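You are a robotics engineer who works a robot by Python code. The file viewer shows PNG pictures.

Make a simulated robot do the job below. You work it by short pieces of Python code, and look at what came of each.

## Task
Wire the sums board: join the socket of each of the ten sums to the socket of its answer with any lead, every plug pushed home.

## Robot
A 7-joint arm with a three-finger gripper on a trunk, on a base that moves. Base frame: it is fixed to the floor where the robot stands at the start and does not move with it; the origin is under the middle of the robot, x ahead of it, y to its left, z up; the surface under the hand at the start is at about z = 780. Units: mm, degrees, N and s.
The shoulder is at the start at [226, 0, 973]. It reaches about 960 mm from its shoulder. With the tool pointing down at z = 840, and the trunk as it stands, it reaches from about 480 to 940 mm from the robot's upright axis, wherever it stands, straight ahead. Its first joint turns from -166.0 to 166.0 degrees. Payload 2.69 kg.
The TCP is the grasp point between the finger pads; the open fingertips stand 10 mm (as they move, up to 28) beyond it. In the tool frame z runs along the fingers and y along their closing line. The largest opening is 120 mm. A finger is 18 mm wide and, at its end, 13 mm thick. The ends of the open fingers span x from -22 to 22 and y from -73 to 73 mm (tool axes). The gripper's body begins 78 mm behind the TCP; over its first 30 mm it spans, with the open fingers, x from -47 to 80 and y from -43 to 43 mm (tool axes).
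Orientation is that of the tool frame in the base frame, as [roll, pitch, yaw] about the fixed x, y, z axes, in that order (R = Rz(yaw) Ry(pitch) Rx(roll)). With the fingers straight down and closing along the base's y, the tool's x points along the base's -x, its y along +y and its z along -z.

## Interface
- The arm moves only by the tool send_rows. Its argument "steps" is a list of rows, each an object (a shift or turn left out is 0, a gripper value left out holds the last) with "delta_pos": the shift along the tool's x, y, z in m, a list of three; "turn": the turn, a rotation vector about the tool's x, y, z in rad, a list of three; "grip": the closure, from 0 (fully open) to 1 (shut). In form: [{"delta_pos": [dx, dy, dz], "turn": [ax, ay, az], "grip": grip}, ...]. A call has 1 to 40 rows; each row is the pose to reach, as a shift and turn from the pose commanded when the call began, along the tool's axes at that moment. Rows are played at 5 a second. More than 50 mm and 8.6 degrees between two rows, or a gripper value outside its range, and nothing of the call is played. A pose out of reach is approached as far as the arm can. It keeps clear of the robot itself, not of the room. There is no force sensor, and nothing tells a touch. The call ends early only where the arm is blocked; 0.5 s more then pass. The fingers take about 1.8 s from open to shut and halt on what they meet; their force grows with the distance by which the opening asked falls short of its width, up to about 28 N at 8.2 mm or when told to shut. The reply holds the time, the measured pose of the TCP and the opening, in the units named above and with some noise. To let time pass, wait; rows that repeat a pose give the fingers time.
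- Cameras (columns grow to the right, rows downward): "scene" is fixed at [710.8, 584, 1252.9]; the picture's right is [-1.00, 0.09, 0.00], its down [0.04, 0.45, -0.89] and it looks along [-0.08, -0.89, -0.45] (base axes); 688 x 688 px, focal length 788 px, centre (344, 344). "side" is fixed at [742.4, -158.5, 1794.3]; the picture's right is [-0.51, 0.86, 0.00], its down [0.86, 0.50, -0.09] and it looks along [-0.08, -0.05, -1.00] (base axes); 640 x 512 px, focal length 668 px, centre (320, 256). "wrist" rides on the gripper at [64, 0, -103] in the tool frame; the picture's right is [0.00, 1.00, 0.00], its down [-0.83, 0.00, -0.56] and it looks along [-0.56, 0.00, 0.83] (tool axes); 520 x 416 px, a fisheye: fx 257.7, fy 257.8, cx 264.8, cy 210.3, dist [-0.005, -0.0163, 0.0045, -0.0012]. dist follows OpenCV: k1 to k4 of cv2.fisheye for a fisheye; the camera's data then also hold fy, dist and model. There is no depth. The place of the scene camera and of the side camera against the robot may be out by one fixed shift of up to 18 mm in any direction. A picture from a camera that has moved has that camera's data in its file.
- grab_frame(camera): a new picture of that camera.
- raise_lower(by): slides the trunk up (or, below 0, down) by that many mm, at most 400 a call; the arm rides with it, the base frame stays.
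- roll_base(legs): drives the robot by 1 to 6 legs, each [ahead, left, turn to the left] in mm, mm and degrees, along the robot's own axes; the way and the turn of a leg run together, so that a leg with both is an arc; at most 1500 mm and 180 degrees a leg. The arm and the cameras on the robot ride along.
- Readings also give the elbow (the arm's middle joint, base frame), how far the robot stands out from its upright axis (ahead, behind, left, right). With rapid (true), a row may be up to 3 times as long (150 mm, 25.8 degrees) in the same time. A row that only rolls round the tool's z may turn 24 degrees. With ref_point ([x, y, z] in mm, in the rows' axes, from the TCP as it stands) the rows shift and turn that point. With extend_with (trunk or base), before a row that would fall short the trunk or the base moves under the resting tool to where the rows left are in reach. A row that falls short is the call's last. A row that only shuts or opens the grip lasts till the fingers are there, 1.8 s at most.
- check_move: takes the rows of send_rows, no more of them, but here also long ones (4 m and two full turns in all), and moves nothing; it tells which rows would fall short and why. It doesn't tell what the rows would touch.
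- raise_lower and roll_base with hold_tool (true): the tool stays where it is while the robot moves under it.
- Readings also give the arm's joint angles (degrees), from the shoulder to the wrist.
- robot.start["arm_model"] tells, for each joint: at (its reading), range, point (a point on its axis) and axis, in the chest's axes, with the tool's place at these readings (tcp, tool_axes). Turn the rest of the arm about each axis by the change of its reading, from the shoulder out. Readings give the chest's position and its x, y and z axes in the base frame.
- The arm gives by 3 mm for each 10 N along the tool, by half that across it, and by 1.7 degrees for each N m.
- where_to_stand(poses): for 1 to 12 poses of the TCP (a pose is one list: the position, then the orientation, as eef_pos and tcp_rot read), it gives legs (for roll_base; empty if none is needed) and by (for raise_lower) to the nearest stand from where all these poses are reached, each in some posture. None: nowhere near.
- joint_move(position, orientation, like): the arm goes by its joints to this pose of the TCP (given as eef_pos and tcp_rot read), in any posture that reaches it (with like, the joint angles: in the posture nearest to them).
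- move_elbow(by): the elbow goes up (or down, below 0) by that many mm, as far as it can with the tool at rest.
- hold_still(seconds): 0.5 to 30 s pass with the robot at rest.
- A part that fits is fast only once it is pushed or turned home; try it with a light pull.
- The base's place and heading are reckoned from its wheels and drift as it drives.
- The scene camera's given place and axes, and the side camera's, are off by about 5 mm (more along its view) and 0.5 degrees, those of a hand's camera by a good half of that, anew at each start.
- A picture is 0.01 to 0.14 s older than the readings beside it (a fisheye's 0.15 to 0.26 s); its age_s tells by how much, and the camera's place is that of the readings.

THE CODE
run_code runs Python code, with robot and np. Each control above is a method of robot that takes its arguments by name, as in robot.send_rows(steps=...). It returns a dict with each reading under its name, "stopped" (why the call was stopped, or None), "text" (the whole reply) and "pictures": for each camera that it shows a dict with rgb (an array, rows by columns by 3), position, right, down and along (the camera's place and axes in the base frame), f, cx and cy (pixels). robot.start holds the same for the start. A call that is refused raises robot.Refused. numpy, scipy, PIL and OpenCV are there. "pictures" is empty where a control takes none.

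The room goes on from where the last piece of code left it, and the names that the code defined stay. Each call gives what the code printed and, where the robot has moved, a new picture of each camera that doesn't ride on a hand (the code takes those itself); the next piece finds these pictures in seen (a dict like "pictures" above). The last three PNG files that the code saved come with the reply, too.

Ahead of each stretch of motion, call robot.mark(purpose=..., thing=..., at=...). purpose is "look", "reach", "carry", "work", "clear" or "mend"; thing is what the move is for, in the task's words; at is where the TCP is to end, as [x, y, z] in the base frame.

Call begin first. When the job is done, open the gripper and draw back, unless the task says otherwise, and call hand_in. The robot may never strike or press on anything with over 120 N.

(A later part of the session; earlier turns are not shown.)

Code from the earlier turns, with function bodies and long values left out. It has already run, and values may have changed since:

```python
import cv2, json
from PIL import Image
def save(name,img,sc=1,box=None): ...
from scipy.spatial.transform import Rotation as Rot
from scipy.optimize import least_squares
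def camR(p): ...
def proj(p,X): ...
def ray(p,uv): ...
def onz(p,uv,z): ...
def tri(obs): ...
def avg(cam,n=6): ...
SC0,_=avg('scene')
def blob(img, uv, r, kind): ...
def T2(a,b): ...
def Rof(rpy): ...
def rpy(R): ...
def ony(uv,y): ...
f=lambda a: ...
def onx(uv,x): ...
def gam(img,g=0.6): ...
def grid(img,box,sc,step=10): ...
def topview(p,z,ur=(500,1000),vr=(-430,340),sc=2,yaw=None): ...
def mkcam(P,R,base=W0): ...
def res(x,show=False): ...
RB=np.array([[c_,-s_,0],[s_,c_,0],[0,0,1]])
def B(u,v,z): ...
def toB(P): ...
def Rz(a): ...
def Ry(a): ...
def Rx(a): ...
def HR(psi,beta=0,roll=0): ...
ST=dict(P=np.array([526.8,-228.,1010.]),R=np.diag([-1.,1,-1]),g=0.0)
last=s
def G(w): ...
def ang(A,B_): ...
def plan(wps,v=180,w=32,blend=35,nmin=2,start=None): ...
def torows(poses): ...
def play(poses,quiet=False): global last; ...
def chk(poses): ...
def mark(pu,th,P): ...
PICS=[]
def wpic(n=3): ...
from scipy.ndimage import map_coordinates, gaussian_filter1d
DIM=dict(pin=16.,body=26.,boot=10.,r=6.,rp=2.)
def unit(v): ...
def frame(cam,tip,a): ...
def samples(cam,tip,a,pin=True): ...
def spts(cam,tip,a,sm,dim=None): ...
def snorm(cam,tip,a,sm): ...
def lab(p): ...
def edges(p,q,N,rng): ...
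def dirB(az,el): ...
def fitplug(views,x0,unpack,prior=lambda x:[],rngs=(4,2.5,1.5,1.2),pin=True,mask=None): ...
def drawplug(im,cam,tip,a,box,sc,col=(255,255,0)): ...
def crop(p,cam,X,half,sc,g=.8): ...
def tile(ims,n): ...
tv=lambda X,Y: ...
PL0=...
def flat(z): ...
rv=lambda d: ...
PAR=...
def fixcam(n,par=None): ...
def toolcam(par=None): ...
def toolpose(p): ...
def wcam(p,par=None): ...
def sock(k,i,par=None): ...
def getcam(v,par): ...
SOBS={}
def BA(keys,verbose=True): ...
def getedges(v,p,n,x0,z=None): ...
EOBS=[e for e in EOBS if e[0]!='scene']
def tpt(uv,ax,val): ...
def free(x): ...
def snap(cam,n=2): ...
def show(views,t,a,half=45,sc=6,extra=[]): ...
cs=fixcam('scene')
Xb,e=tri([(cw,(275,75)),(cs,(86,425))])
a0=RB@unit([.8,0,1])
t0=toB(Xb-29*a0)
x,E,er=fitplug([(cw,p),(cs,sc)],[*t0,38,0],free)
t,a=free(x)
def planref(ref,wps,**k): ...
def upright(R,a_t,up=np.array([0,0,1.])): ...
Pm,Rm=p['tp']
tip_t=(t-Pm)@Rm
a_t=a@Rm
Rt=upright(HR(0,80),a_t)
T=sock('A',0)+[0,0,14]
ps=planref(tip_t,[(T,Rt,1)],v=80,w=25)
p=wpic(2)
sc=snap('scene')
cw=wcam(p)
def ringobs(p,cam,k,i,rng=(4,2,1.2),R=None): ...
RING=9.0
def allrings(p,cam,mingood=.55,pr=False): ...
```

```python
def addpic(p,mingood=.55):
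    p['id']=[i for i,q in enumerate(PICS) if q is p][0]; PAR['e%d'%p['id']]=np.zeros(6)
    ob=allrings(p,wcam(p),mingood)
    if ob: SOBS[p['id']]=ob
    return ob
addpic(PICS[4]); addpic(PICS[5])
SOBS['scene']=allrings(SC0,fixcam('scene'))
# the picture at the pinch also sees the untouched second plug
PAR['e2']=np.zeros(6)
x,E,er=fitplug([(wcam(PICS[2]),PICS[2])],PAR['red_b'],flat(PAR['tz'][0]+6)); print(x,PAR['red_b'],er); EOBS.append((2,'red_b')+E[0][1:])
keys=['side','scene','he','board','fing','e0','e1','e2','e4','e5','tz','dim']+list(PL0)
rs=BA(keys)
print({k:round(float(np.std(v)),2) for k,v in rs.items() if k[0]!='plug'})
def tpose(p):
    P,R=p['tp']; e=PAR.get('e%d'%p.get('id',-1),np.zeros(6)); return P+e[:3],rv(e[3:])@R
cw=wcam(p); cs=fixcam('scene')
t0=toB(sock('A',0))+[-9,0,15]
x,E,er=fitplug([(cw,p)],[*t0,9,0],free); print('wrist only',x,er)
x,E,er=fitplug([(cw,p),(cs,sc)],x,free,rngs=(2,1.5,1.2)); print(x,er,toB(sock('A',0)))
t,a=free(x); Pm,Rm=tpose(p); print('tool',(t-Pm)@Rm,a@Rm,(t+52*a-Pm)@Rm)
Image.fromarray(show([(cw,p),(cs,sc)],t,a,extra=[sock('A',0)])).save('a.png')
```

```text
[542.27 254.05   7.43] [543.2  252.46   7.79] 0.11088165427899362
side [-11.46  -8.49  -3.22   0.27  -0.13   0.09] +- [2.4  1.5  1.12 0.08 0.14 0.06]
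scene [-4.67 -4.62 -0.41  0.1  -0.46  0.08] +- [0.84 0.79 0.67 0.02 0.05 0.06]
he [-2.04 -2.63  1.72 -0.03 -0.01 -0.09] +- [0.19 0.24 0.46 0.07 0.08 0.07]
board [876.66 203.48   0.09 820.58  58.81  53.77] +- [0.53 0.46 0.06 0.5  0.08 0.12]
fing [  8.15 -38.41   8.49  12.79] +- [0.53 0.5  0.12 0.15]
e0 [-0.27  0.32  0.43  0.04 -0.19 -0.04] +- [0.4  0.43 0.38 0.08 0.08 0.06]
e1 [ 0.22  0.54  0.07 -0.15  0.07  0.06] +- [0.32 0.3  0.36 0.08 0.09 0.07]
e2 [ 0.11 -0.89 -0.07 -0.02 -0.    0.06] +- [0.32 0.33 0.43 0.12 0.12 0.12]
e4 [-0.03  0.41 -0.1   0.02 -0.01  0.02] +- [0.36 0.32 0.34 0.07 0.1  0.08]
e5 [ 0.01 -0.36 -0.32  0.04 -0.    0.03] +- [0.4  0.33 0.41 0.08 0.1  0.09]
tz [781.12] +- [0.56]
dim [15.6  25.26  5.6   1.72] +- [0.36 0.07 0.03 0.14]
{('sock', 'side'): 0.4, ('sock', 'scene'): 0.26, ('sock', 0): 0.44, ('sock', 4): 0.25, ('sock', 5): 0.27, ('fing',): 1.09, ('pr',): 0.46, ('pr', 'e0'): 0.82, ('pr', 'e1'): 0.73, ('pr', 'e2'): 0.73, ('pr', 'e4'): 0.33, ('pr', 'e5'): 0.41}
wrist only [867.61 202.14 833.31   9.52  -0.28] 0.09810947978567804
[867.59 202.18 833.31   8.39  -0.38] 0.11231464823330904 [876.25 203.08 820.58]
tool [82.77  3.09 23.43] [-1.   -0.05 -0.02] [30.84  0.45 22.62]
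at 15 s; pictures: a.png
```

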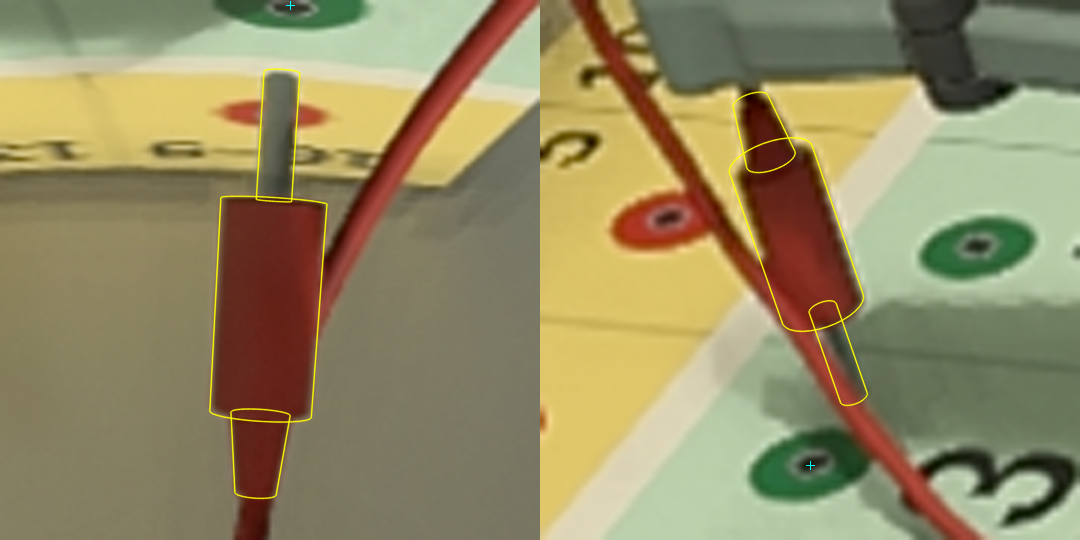

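```python
d=sock('A',0)+[0,0,1.5]-t
Pt=ST['P']+d; print(toB(d))
mark('carry','red lead, first plug, to the socket of 3',Pt)
play(plan([(ST['P']+d*[.85,.85,.4],None,1),(Pt,None,1)],v=30))
def lookplug(k,i,x0,stereo=True,fn='a.png'):
    p=wpic(2); sc=snap('scene'); addpic(p); loc(p); cw=wcam(p); cs=fixcam('scene')
    x,E,er=fitplug([(cw,p)],x0,free); H=toB(sock(k,i)); print('wrist only',x[:3]-H,x[3:],round(er,2))
    if stereo:
        x2,E,er=fitplug([(cw,p),(cs,sc)],x,free,rngs=(2,1.5,1.2)); print('stereo',x2[:3]-H,x2[3:],round(er,2))
    t,a=free(x)
    Image.fromarray(show([(cw,p),(cs,sc)],t,a,extra=[sock(k,i)])).save(fn)
    return p,x
def loc(p):
    "this picture's pose error from the sockets it shows"
    if p['id'] not in SOBS: return
    ob=SOBS[p['id']]; ks=list(ob); uv=np.array([ob[k] for k in ks]); X=[sock(*k) for k in ks]; key='e%d'%p['id']
    def f(e): par=dict(PAR); par[key]=e; return np.r_[((proj(wcam(p,par),X)-uv)/.15).ravel(),e/[.6,.6,.6,.12,.12,.12]]
    o=least_squares(f,np.zeros(6),loss='soft_l1'); PAR[key]=o.x; print('loc',len(ks),o.x,round(float(np.std(o.fun[:-6]))*.15,2))
p,x=lookplug('A',0,[*(toB(sock('A',0))+[0,0,1.5]),8.4,0])
```

```text
[  8.66   0.9  -11.23]
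t 15.8 n 6 cmdB [865.81 204.66 908.02] errB [1.13 0.5  0.18] rot [ 0.13 -0.01 -0.09] w 3.0 q [-62.  70.  81. 116. 161.  43. 123.] chest z 971.8
loc 5 [-0.43  0.06 -0.97  0.08 -0.04 -0.02] 0.03
wrist only [-0.05  0.73  0.94] [ 8.36 -0.37] 0.1
stereo [-1.66  0.61  1.05] [ 8.91 -0.19] 0.16
at 16 s; pictures: scene, side, a.png
```

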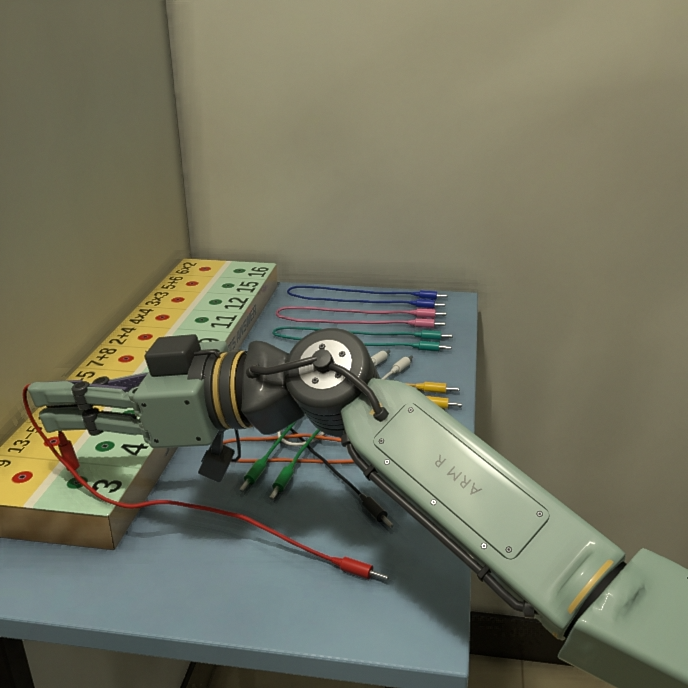

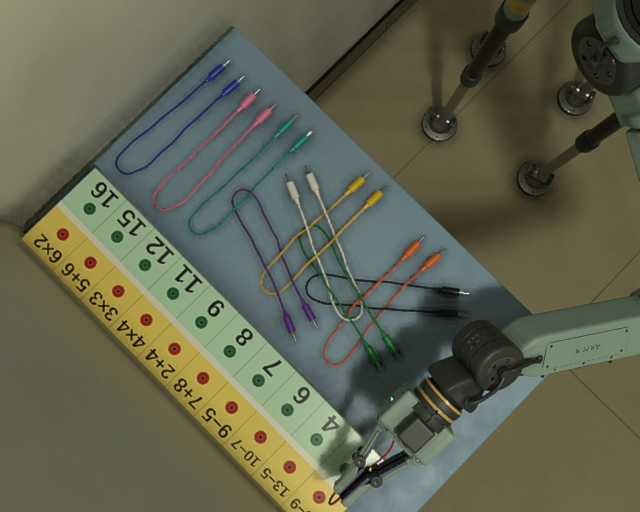

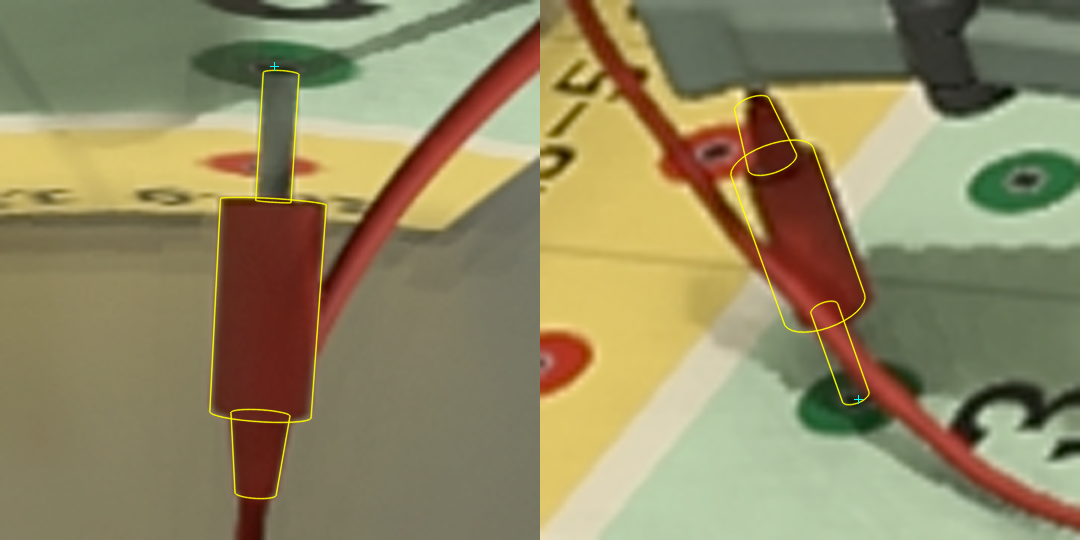

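```python
def fitdims(views,x):
    for it in range(3):
        x,E,er=fitplug(views,x,free,rngs=(2,1.2))
        def rs(y):
            t,a=free(y[:5]); d=dict(pin=y[5],body=y[6],r=y[7],rp=y[8])
            return np.concatenate([w*((proj(cam,spts(cam,t,a,sm,d))-e)*N).sum(1)/.3 for cam,sm,e,N,w in E])
        o=least_squares(rs,np.r_[x,DIM['pin'],DIM['body'],DIM['r'],DIM['rp']],loss='cauchy'); x=o.x[:5]
        DIM.update(pin=o.x[5],body=o.x[6],r=o.x[7],rp=o.x[8])
    print(o.x,np.median(np.abs(o.fun))*.3); return x
sc=snap('scene',6); p=PICS[-1]
H=toB(sock('A',0))
x=fitdims([(wcam(p),p),(fixcam('scene'),sc)],[*(H+[-1.7,.6,1]),8.9,0]); print(x[:3]-H)
t,a=free(x)
Image.fromarray(show([(wcam(p),p),(fixcam('scene'),sc)],t,a,half=38,sc=10,extra=[sock('A',0)])).save('a.png')
Image.fromarray(np.hstack([grid(gam(p['rgb']),(245,0,310,65),12),grid(gam(sc['rgb']),(45,435,110,500),12)])).save('b.png')
```

```text
[874.58 203.74 822.25   8.51  -0.35  15.61  25.33   5.68   1.92] 0.09729793145787022
[-1.67  0.66  1.67]
at 16 s; pictures: a.png, b.png
```

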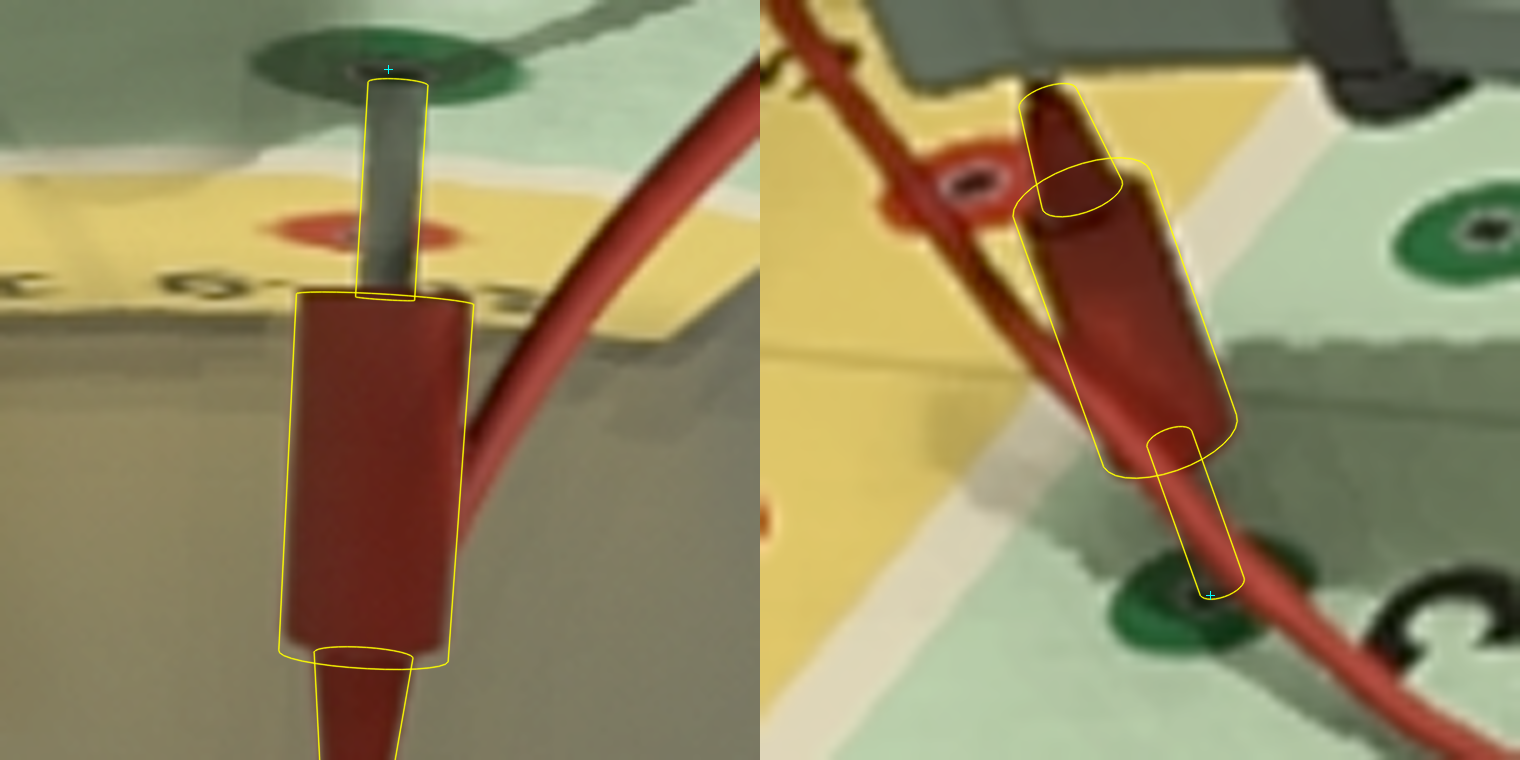

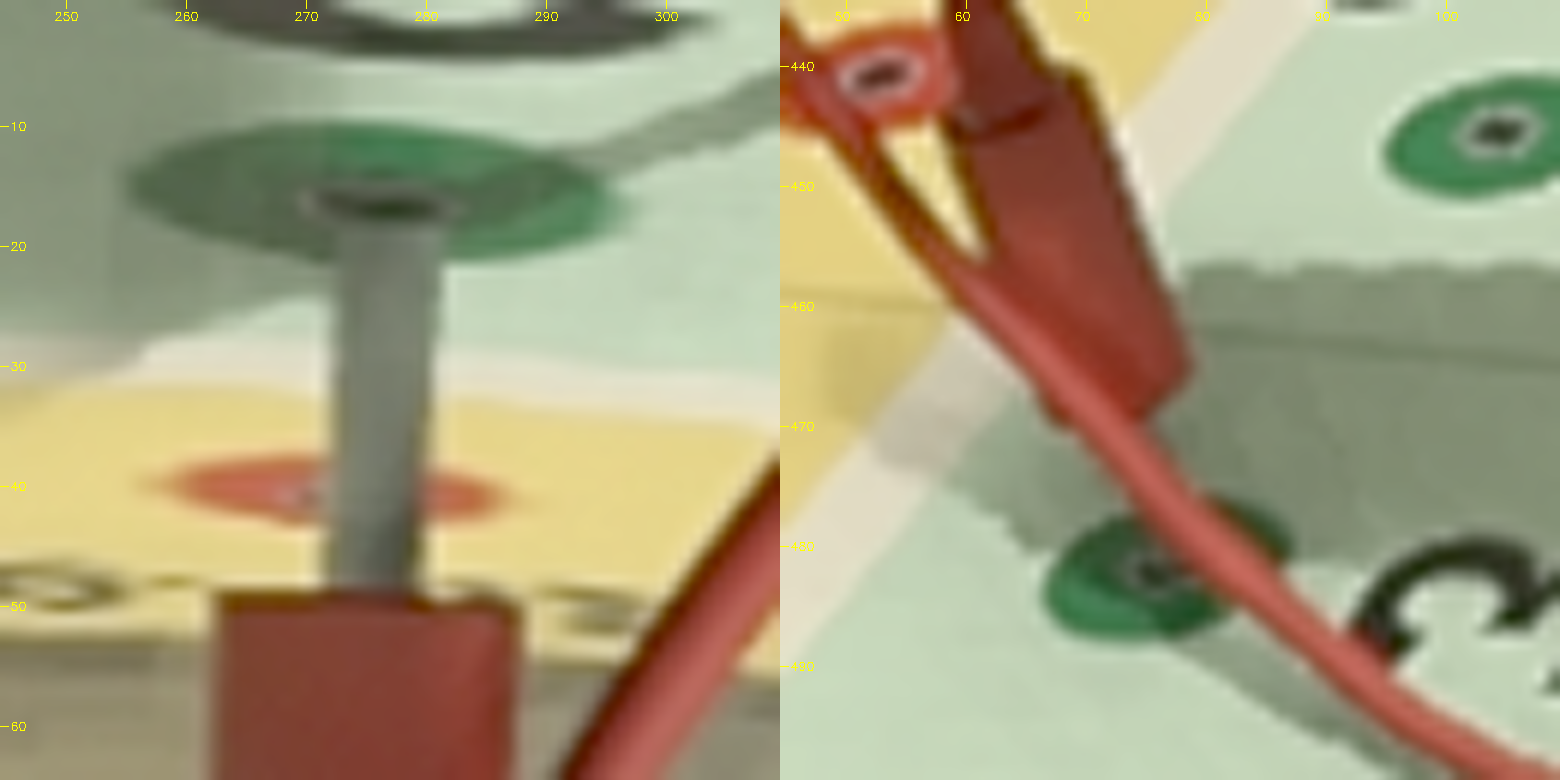

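```python
def drawplug(im,cam,tip,a,box,sc,col=(255,255,0)):
    e1,e2,D,ca=frame(cam,tip,a); th=np.linspace(0,2*np.pi,32); p_,b_=DIM['pin'],DIM['pin']+DIM['body']
    for s0,s1,r0,r1 in ((0,p_,DIM['rp'],DIM['rp']),(p_,b_,DIM['r'],DIM['r']),(b_,b_+10,3.5,2.3)):
        X=np.vstack([tip+a*s_+r*(np.outer(np.cos(th),e1)+np.outer(np.sin(th),e2)) for s_,r in ((s0,r0),(s1,r1))])
        q=((proj(cam,X)-box[:2]+.5)*sc-.5).astype(np.float32)
        cv2.polylines(im,[np.round(cv2.convexHull(q)*16).astype(np.int32)],True,col,1,cv2.LINE_AA,4)
P=ST['P'].copy()
offs=[(1.5,-.6,-.3),(1.8,-.66,-1.2),(1.7,-.66,-2.8),(1.0,-.66,-4.8),(-1,-.6,-7),(-3.2,-.5,-9.3),(-4.5,-.5,-11)]
ps=[(P+B(*o),ST['R'],1.) for o in offs]
mark('carry','red lead, first plug, into the socket of 3',ps[-1][0])
play(ps)
p,x=lookplug('A',0,[*(H+[0,0,-8]),4,0])
sc=snap('scene')
Image.fromarray(np.hstack([grid(gam(p['rgb']),(220,0,330,150),6),grid(gam(sc['rgb']),(15,370,125,520),6)])).save('b.png')
```

```text
t 17.7 n 7 cmdB [861.31 204.16 897.02] errB [-0.33  0.08  0.38] rot [ 0.12 -0.22 -0.18] w 3.0 q [-63.  69.  82. 117. 162.  42. 123.] chest z 971.9
loc 3 [ 0.18 -1.03 -0.31  0.04 -0.1   0.14] 0.09
wrist only [-15.34  -0.14  -3.5 ] [18.63 -4.89] 0.12
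stereo [-15.98  -0.19  -3.32] [19.59 -4.79] 0.1
at 19 s; pictures: scene, side, a.png, b.png
```

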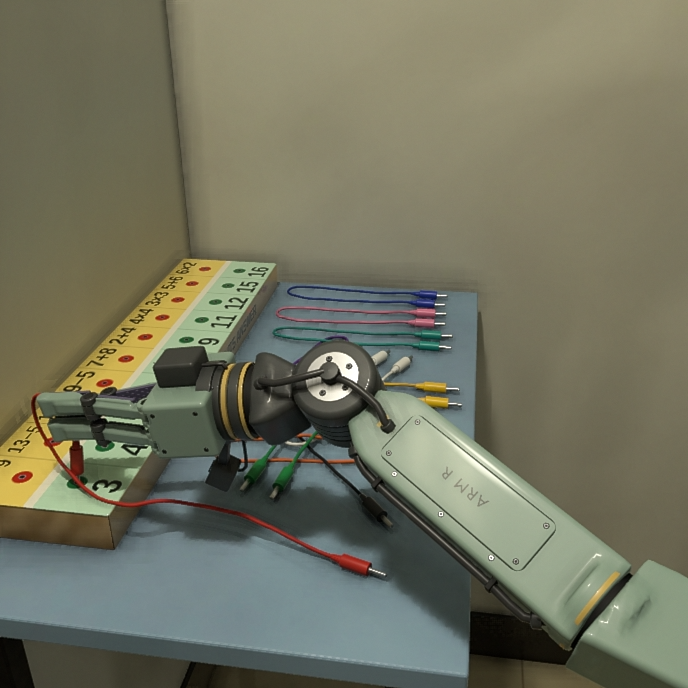

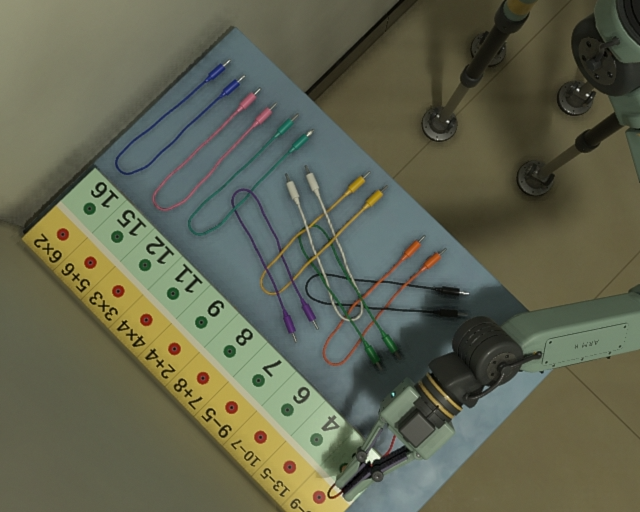

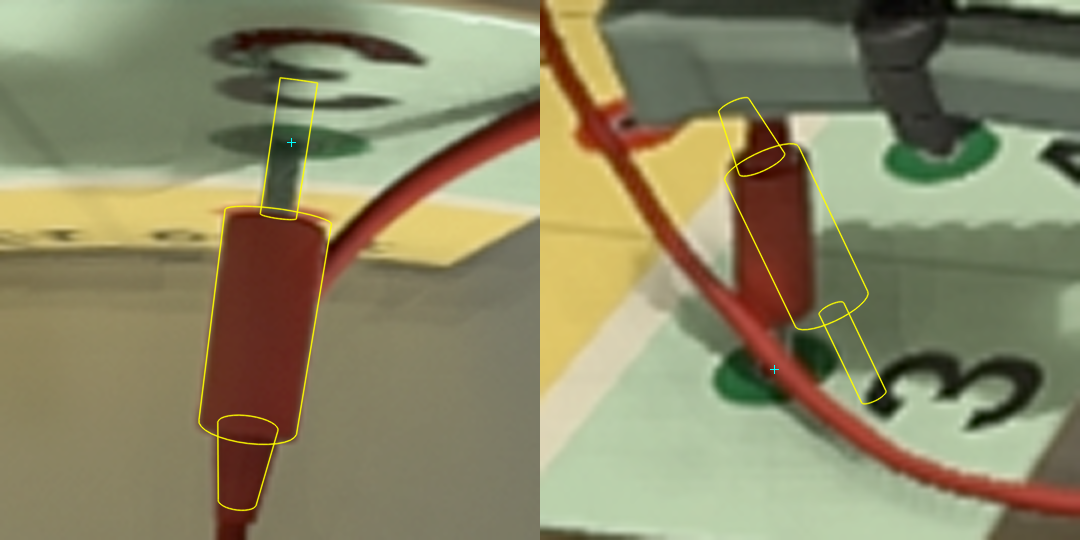

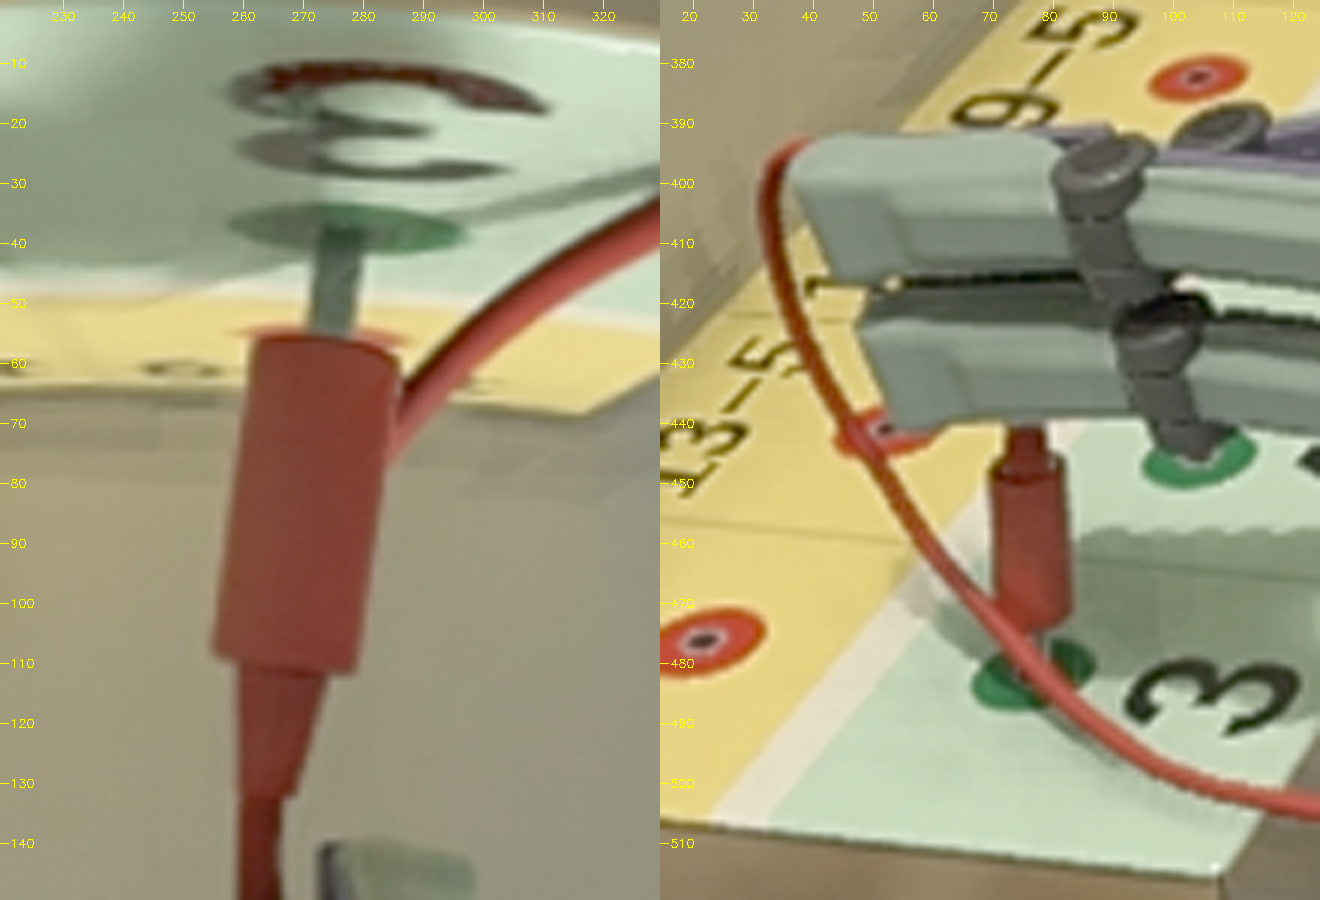

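```python
def inhole(k,i):
    Hh=sock(k,i)
    def f(x):
        a=RB@unit([np.tan(np.radians(x[1])),np.tan(np.radians(x[2])),1]); return Hh+B(x[3],x[4],0)-a*x[0],a
    return f
def fithole(views,k,i,d0=7,tilts=((0,0),(-8,0),(8,0),(0,7),(0,-7)),ds=None):
    best=None; f=inhole(k,i)
    mask=lambda q,sm:np.array([1. if m[0]=='b' else 0. for m in sm])
    for d in (ds or [d0]):
      for tu,tv_ in tilts:
        x,E,er=fitplug(views,[d,tu,tv_,0,0],f,prior=lambda x:[x[3]/.15,x[4]/.15],mask=mask)
        t,a=f(x); sc_=0
        for cam,sm,e,N,w in E:
            r_=((proj(cam,spts(cam,t,a,sm))-e)*N).sum(1); sc_+=(w*np.exp(-.5*(r_/.4)**2)).sum()
        if best is None or sc_>best[0]: best=(sc_,x,er)
    return best[1],best[0]
cw=wcam(p); x,q_=fithole([(cw,p)],'A',0); print(x,q_)
x,q_=fithole([(cw,p),(fixcam('scene'),sc)],'A',0); print(x,q_)
t,a=inhole('A',0)(x); Pm,Rm=tpose(p); print('tool',(t-Pm)@Rm,a@Rm,(t+51*a-Pm)@Rm)
Image.fromarray(show([(cw,p),(fixcam('scene'),sc)],t,a,extra=[sock('A',0)])).save('a.png')
```

```text
[  4.37 -12.39  -5.75  -0.01  -0.11] 22.147223786740575
[ 4.61 -6.2  -4.77  0.   -0.5 ] 50.678386962750075
tool [77.13  3.55 28.04] [-0.96 -0.13 -0.26] [28.34 -2.85 14.65]
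at 19 s; pictures: a.png
```

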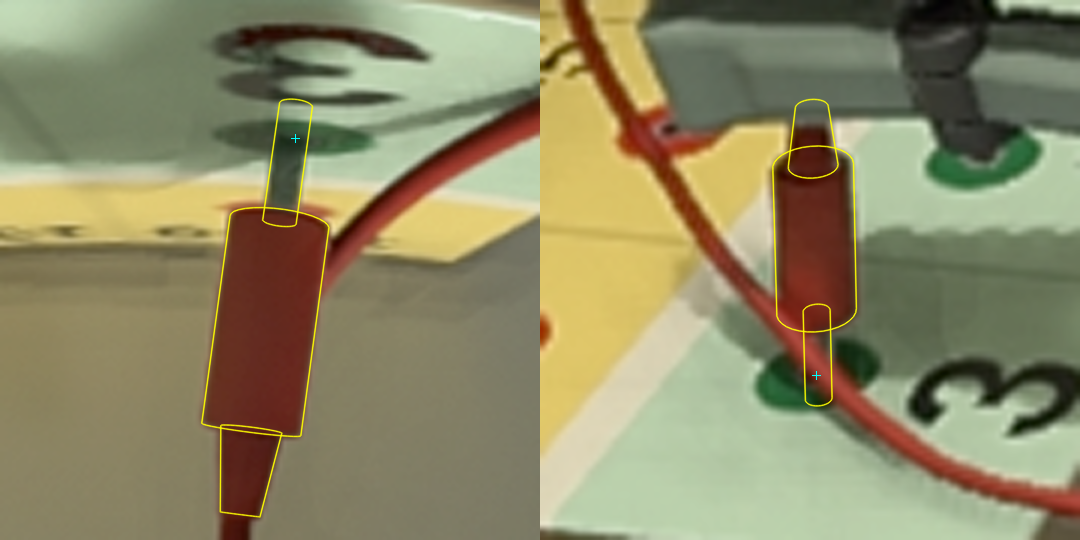

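```python
Pt=ST['P']+B(5,3,0)
mark('carry','red lead, first plug, into the socket of 3',Pt)
play(plan([(Pt,None,1)],v=12))
def lookin(k,i,d0=7,stereo=True,fn='a.png',ds=None,tilts=((0,0),(-8,0),(8,0),(0,7),(0,-7))):
    p=wpic(2); sc=snap('scene'); addpic(p); loc(p); cw=wcam(p); cs=fixcam('scene')
    x,q_=fithole([(cw,p)],k,i,d0,ds=ds,tilts=tilts); print('wrist: depth,tilt',x,round(q_,1))
    if stereo: x,q_=fithole([(cw,p),(cs,sc)],k,i,d0,ds=ds,tilts=tilts); print('stereo',x,round(q_,1))
    t,a=inhole(k,i)(x); Pm,Rm=tpose(p); print('tool tip',(t-Pm)@Rm,a@Rm,'boot end',(t+51*a-Pm)@Rm)
    Image.fromarray(show([(cw,p),(cs,sc)],t,a,extra=[sock(k,i)])).save(fn)
    return p,x
p,x=lookin('A',0,ds=[5,8])
```

```text
t 19.9 n 5 cmdB [866.31 207.16 897.02] errB [ 0.89 -1.41 -0.72] rot [ 0.13 -0.11 -0.09] w 3.0 q [-63.  69.  82. 115. 162.  42. 124.] chest z 971.8
loc 3 [ 0.03  0.17 -0.07  0.04 -0.05  0.12] 0.06
wrist: depth,tilt [ 4.15 -4.03 -1.56  0.01 -0.01] 30.4
stereo [ 4.42 -0.69 -1.24  0.02 -0.13] 52.0
tool tip [78.15  0.5  22.57] [-0.98 -0.07 -0.17] boot end [28.02 -2.83 13.81]
at 20 s; pictures: scene, side, a.png
```

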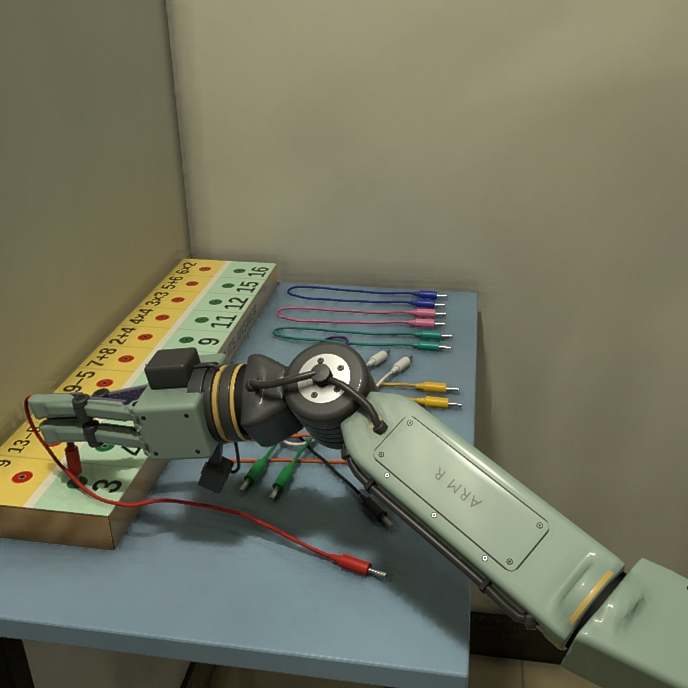

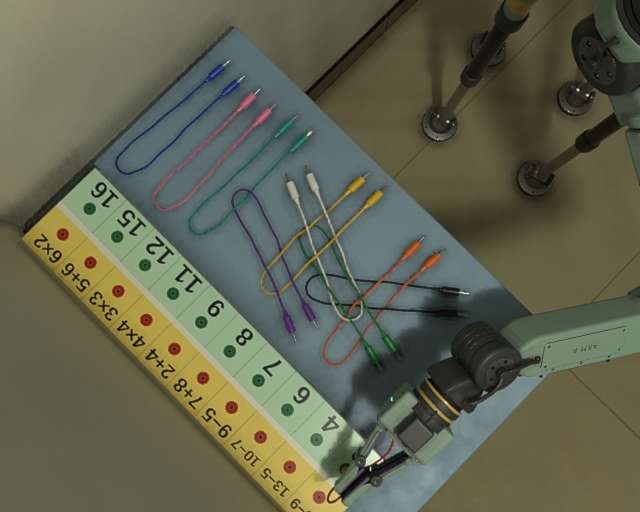

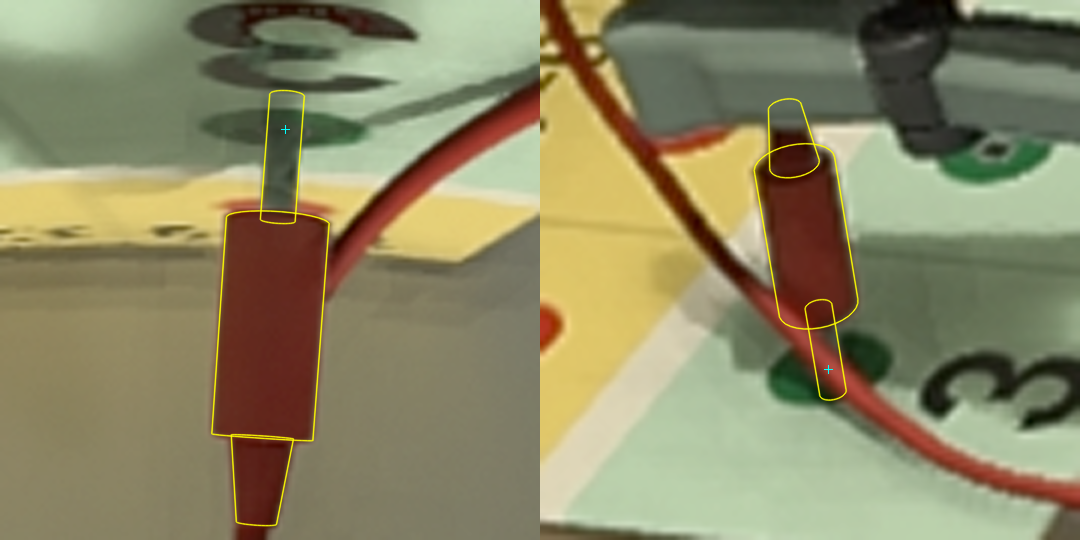

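```python
PINCH=np.array([6.5,0,17.5])
Rg=HR(0,35); Hh=sock('A',0)
hp=17.5+11.2
cur=ST['P']+ST['R']@PINCH
ps=[(ST['P'],ST['R'],G(14))]
mv=planref(PINCH,[(Hh+[0,0,hp],Rg,G(28))],v=60,w=35)
ps+=[(P,R,G(min(28,21+7*k))) for k,(P,R,g) in enumerate(mv)]
print(chk(ps))
mark('reach','red lead, first plug: grip its body',ps[-1][0])
play(ps)
p=wpic(2); sc=snap('scene')
save('b.png',gam(p['rgb'],.8),2.5)
save('c.png',sc['rgb'],4,(0,330,300,560))
```

```text
every row is in reach
t 23.2 n 12 cmdB [871.54 203.08 867.34] errB [ 0.16 -0.31 -0.44] rot [ 0.08 -0.3   0.06] w 28.1 q [-48.  96.  83.  94. 102.  67. 146.] chest z 969.6
at 23 s; pictures: scene, side, b.png, c.png
```

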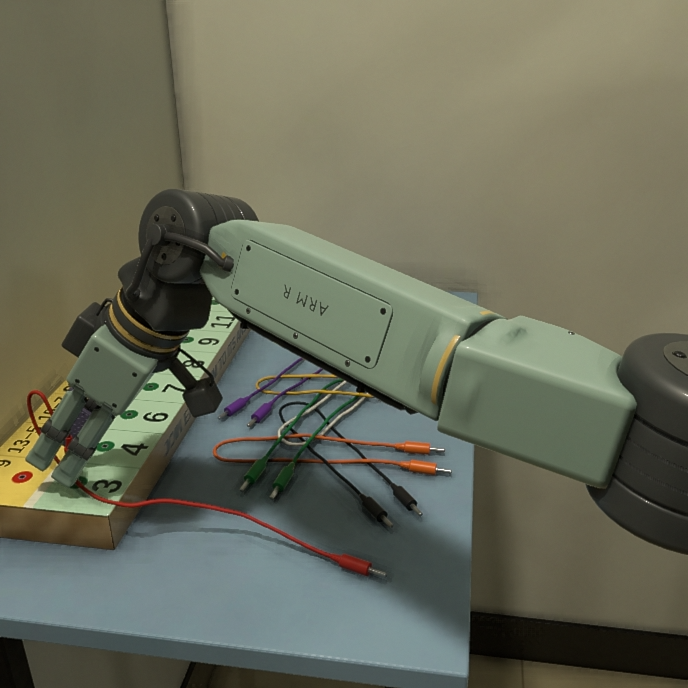

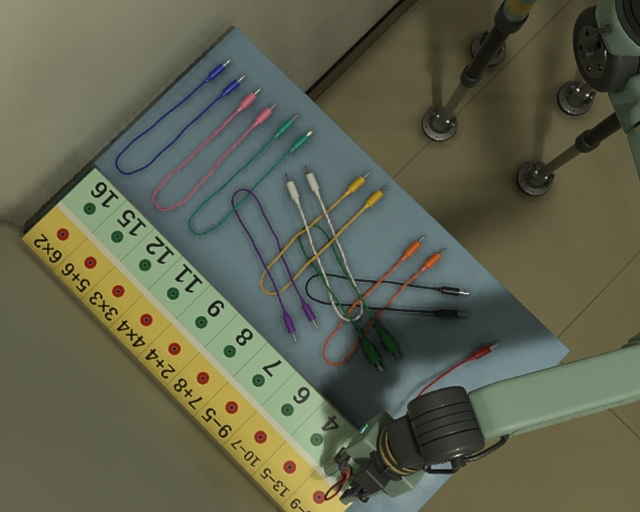

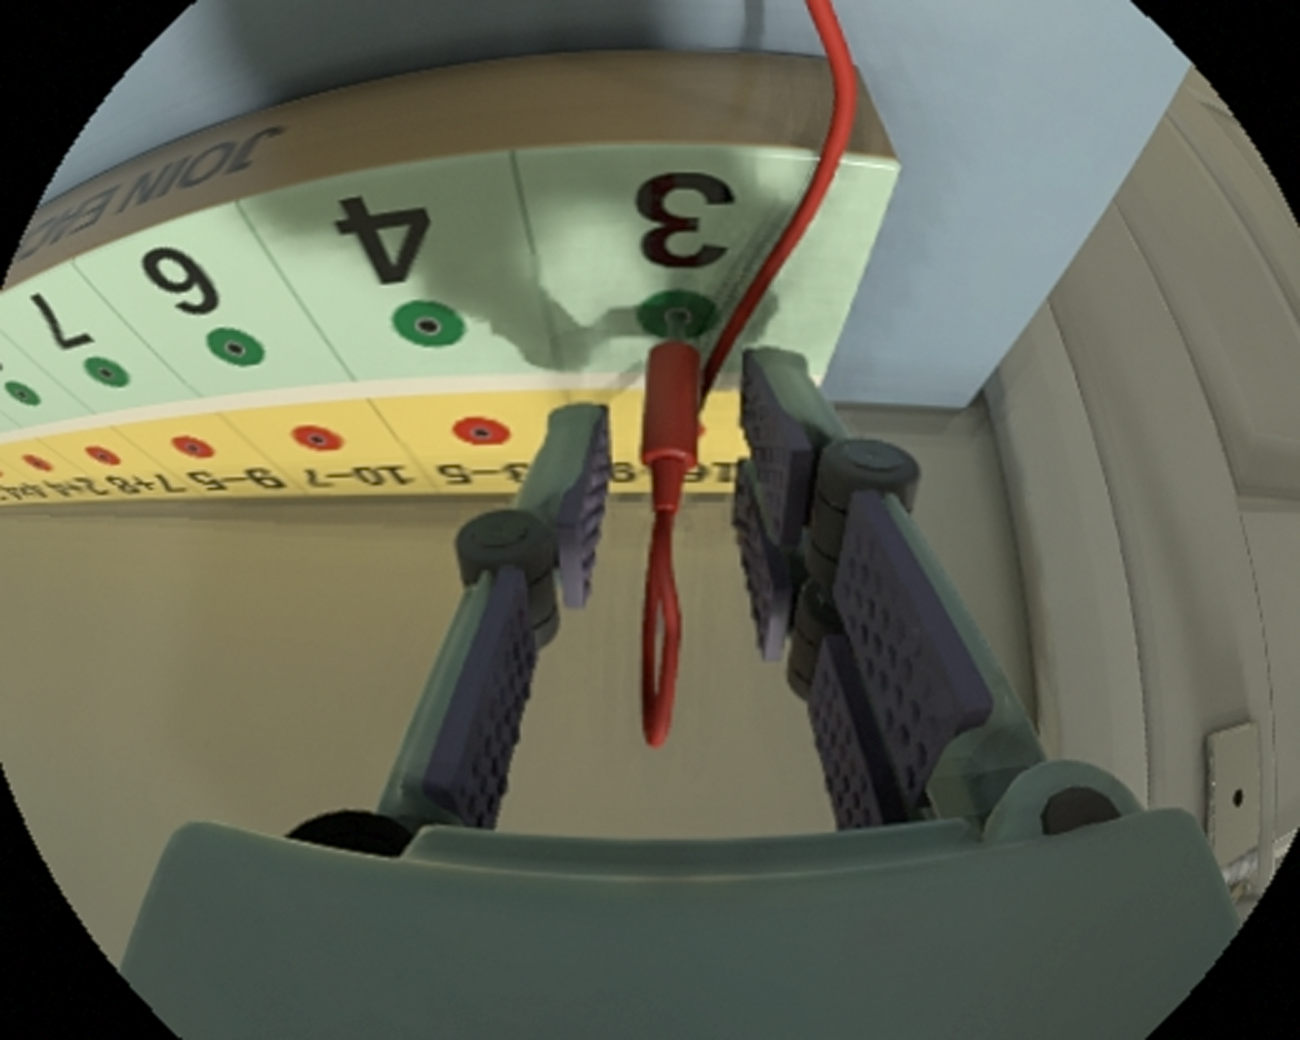

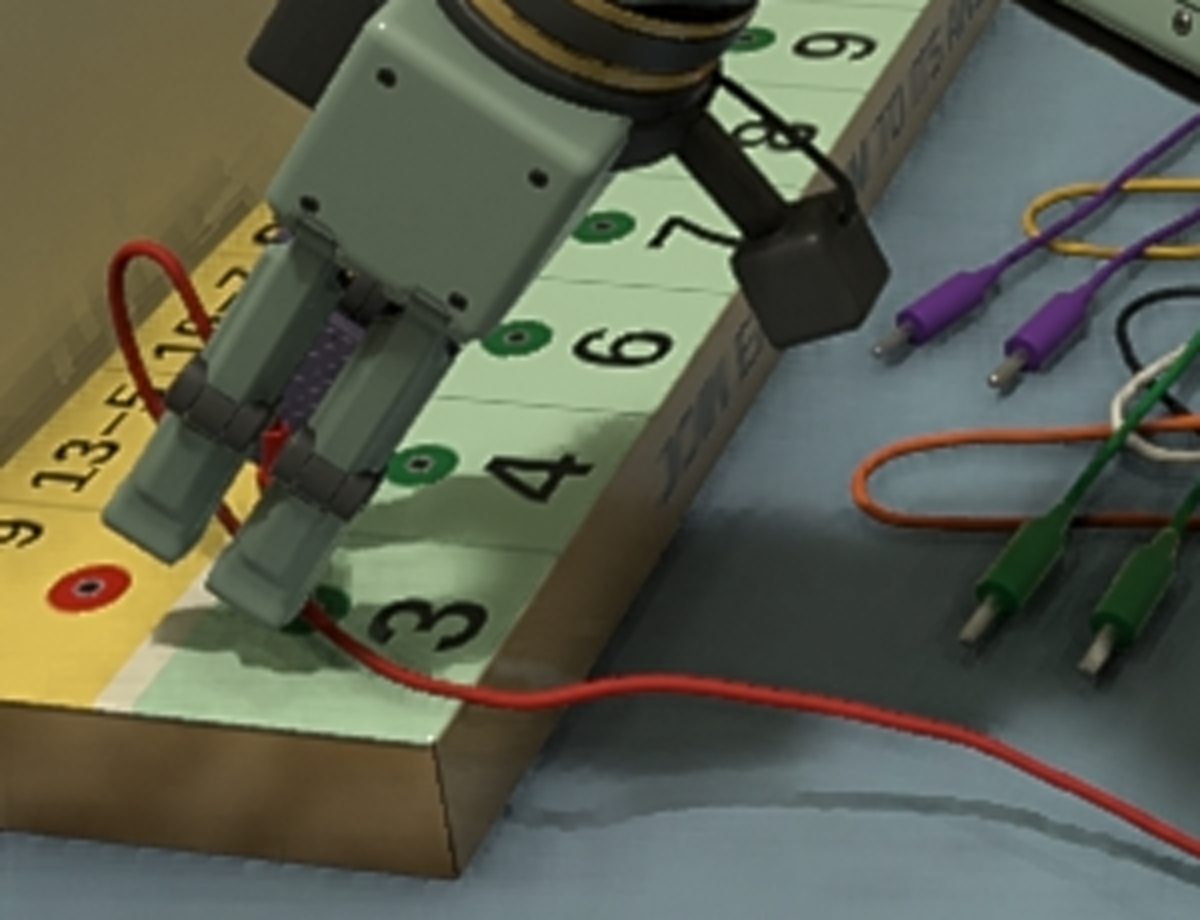

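```python
addpic(p); loc(p); cw=wcam(p); cs=fixcam('scene')
x,q_=fithole([(cw,p)],'A',0,4.4); print(x,q_)
t,a=inhole('A',0)(x); Pm,Rm=tpose(p); print('tool tip',(t-Pm)@Rm,a@Rm,'body top',(t+41*a-Pm)@Rm)
Image.fromarray(show([(cw,p),(cs,sc)],t,a,extra=[sock('A',0)])).save('a.png')
def curve3(c1,pts1,c2,pts2):
    "points of a curve seen in two cameras (polyline in each); matched along epipolar lines"
    pts2=np.array(pts2,float); d2=np.r_[0,np.cumsum(np.linalg.norm(np.diff(pts2,axis=0),axis=1))]
    tt=np.linspace(0,d2[-1],400); P2=np.c_[np.interp(tt,d2,pts2[:,0]),np.interp(tt,d2,pts2[:,1])]; r2=ray(c2,P2); out=[]
    for uv in pts1:
        r1=ray(c1,uv)[0]; n=unit(np.cross(r1,c2['position']-c1['position'])); j=np.abs(r2@n).argmin()
        X,e=tri([(c1,np.array(uv,float)),(c2,P2[j])]); out.append((X,np.abs(e).max()))
    return out
wp=np.array([(706,395),(718,362),(740,325),(770,275),(800,225),(828,170)])/2.5-.3
sp=np.array([(118,280),(125,340),(160,415),(228,522),(310,610),(370,665),(450,700),(540,703)])/4+[-.4,329.6]
for X,e in curve3(cw,wp,cs,sp): print(toB(X-sock('A',0)),'tool',(X-Pm)@Rm,e)
```

```text
loc 9 [-0.51  0.02  0.82 -0.25 -0.55 -0.01] 0.08
[ 2.79 -4.7  -2.81  0.07 -0.1 ] 28.798736273995026
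tool tip [25.08  0.71 44.19] [-0.52 -0.05 -0.86] body top [ 3.95 -1.36  9.11]
[ 4.86  6.34 18.37] tool [ 9.    6.97 29.69] 0.1
[-1.1   8.66 13.79] tool [16.52  9.3  29.92] 0.1
[-9.07 12.82  9.71] tool [25.36 13.48 28.57] 0.1
[-20.08  18.04   5.09] tool [36.98 18.73 25.88] 0.1
[-31.86  22.47   2.34] tool [48.14 23.18 21.23] 0.1
[-44.52  25.76   0.51] tool [59.47 26.49 15.32] 0.0
at 23 s; pictures: a.png
```

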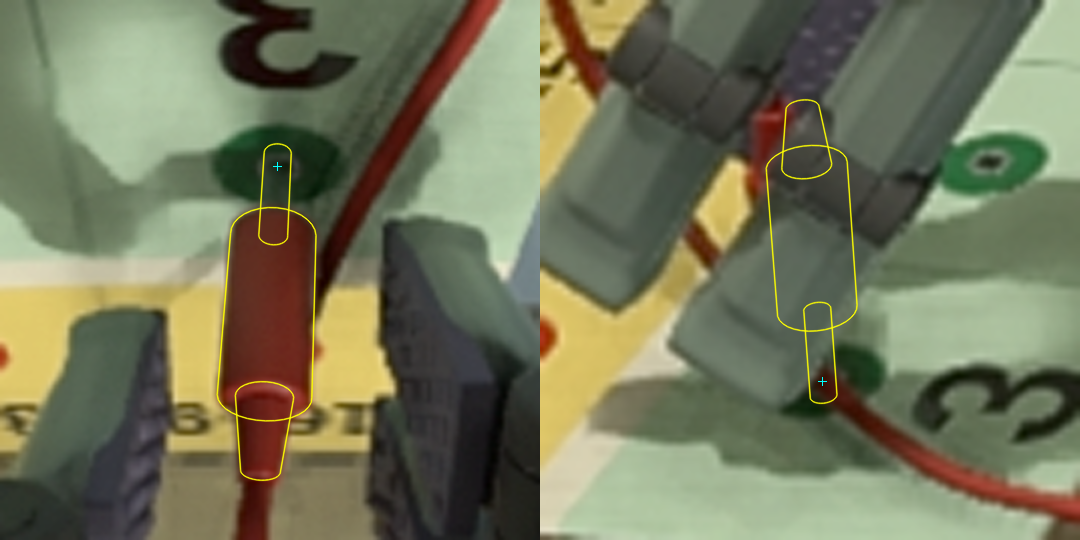

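```python
P=ST['P']+B(0,.5,0); R=ST['R']
ps=[(P,R,G(18)),(P,R,G(10)),(P,R,G(4)),(P,R,G(4))]
ps+=[(P-[0,0,d],R,G(4)) for d in (1,3.5,6.5,9.5,12,13.5,14)]
mark('work','press the red plug home in the socket of 3',ps[-1][0])
play(ps)
p=wpic(2); sc=snap('scene'); addpic(p); loc(p)
Pm,Rm=tpose(p); print('hole in tool',(sock('A',0)-Pm)@Rm,'hand vs cmd',toB(Pm-ST['P']))
Image.fromarray(np.hstack([grid(gam(p['rgb']),(220,100,330,250),6),grid(gam(sc['rgb']),(15,370,125,520),6)])).save('b.png')
```

```text
t 26.2 n 11 cmdB [871.54 203.58 853.34] errB [-0.29  0.11  5.16] rot [ 0.33 -0.2   0.03] w 11.6 q [-48.  96.  84.  94. 103.  66. 145.] chest z 970.8
loc 8 [-0.39 -0.05  3.28 -0.01 -0.13  0.01] 0.06
hole in tool [18.65 -0.45 35.77] hand vs cmd [-0.76 -0.19  7.2 ]
at 26 s; pictures: scene, side, b.png
```

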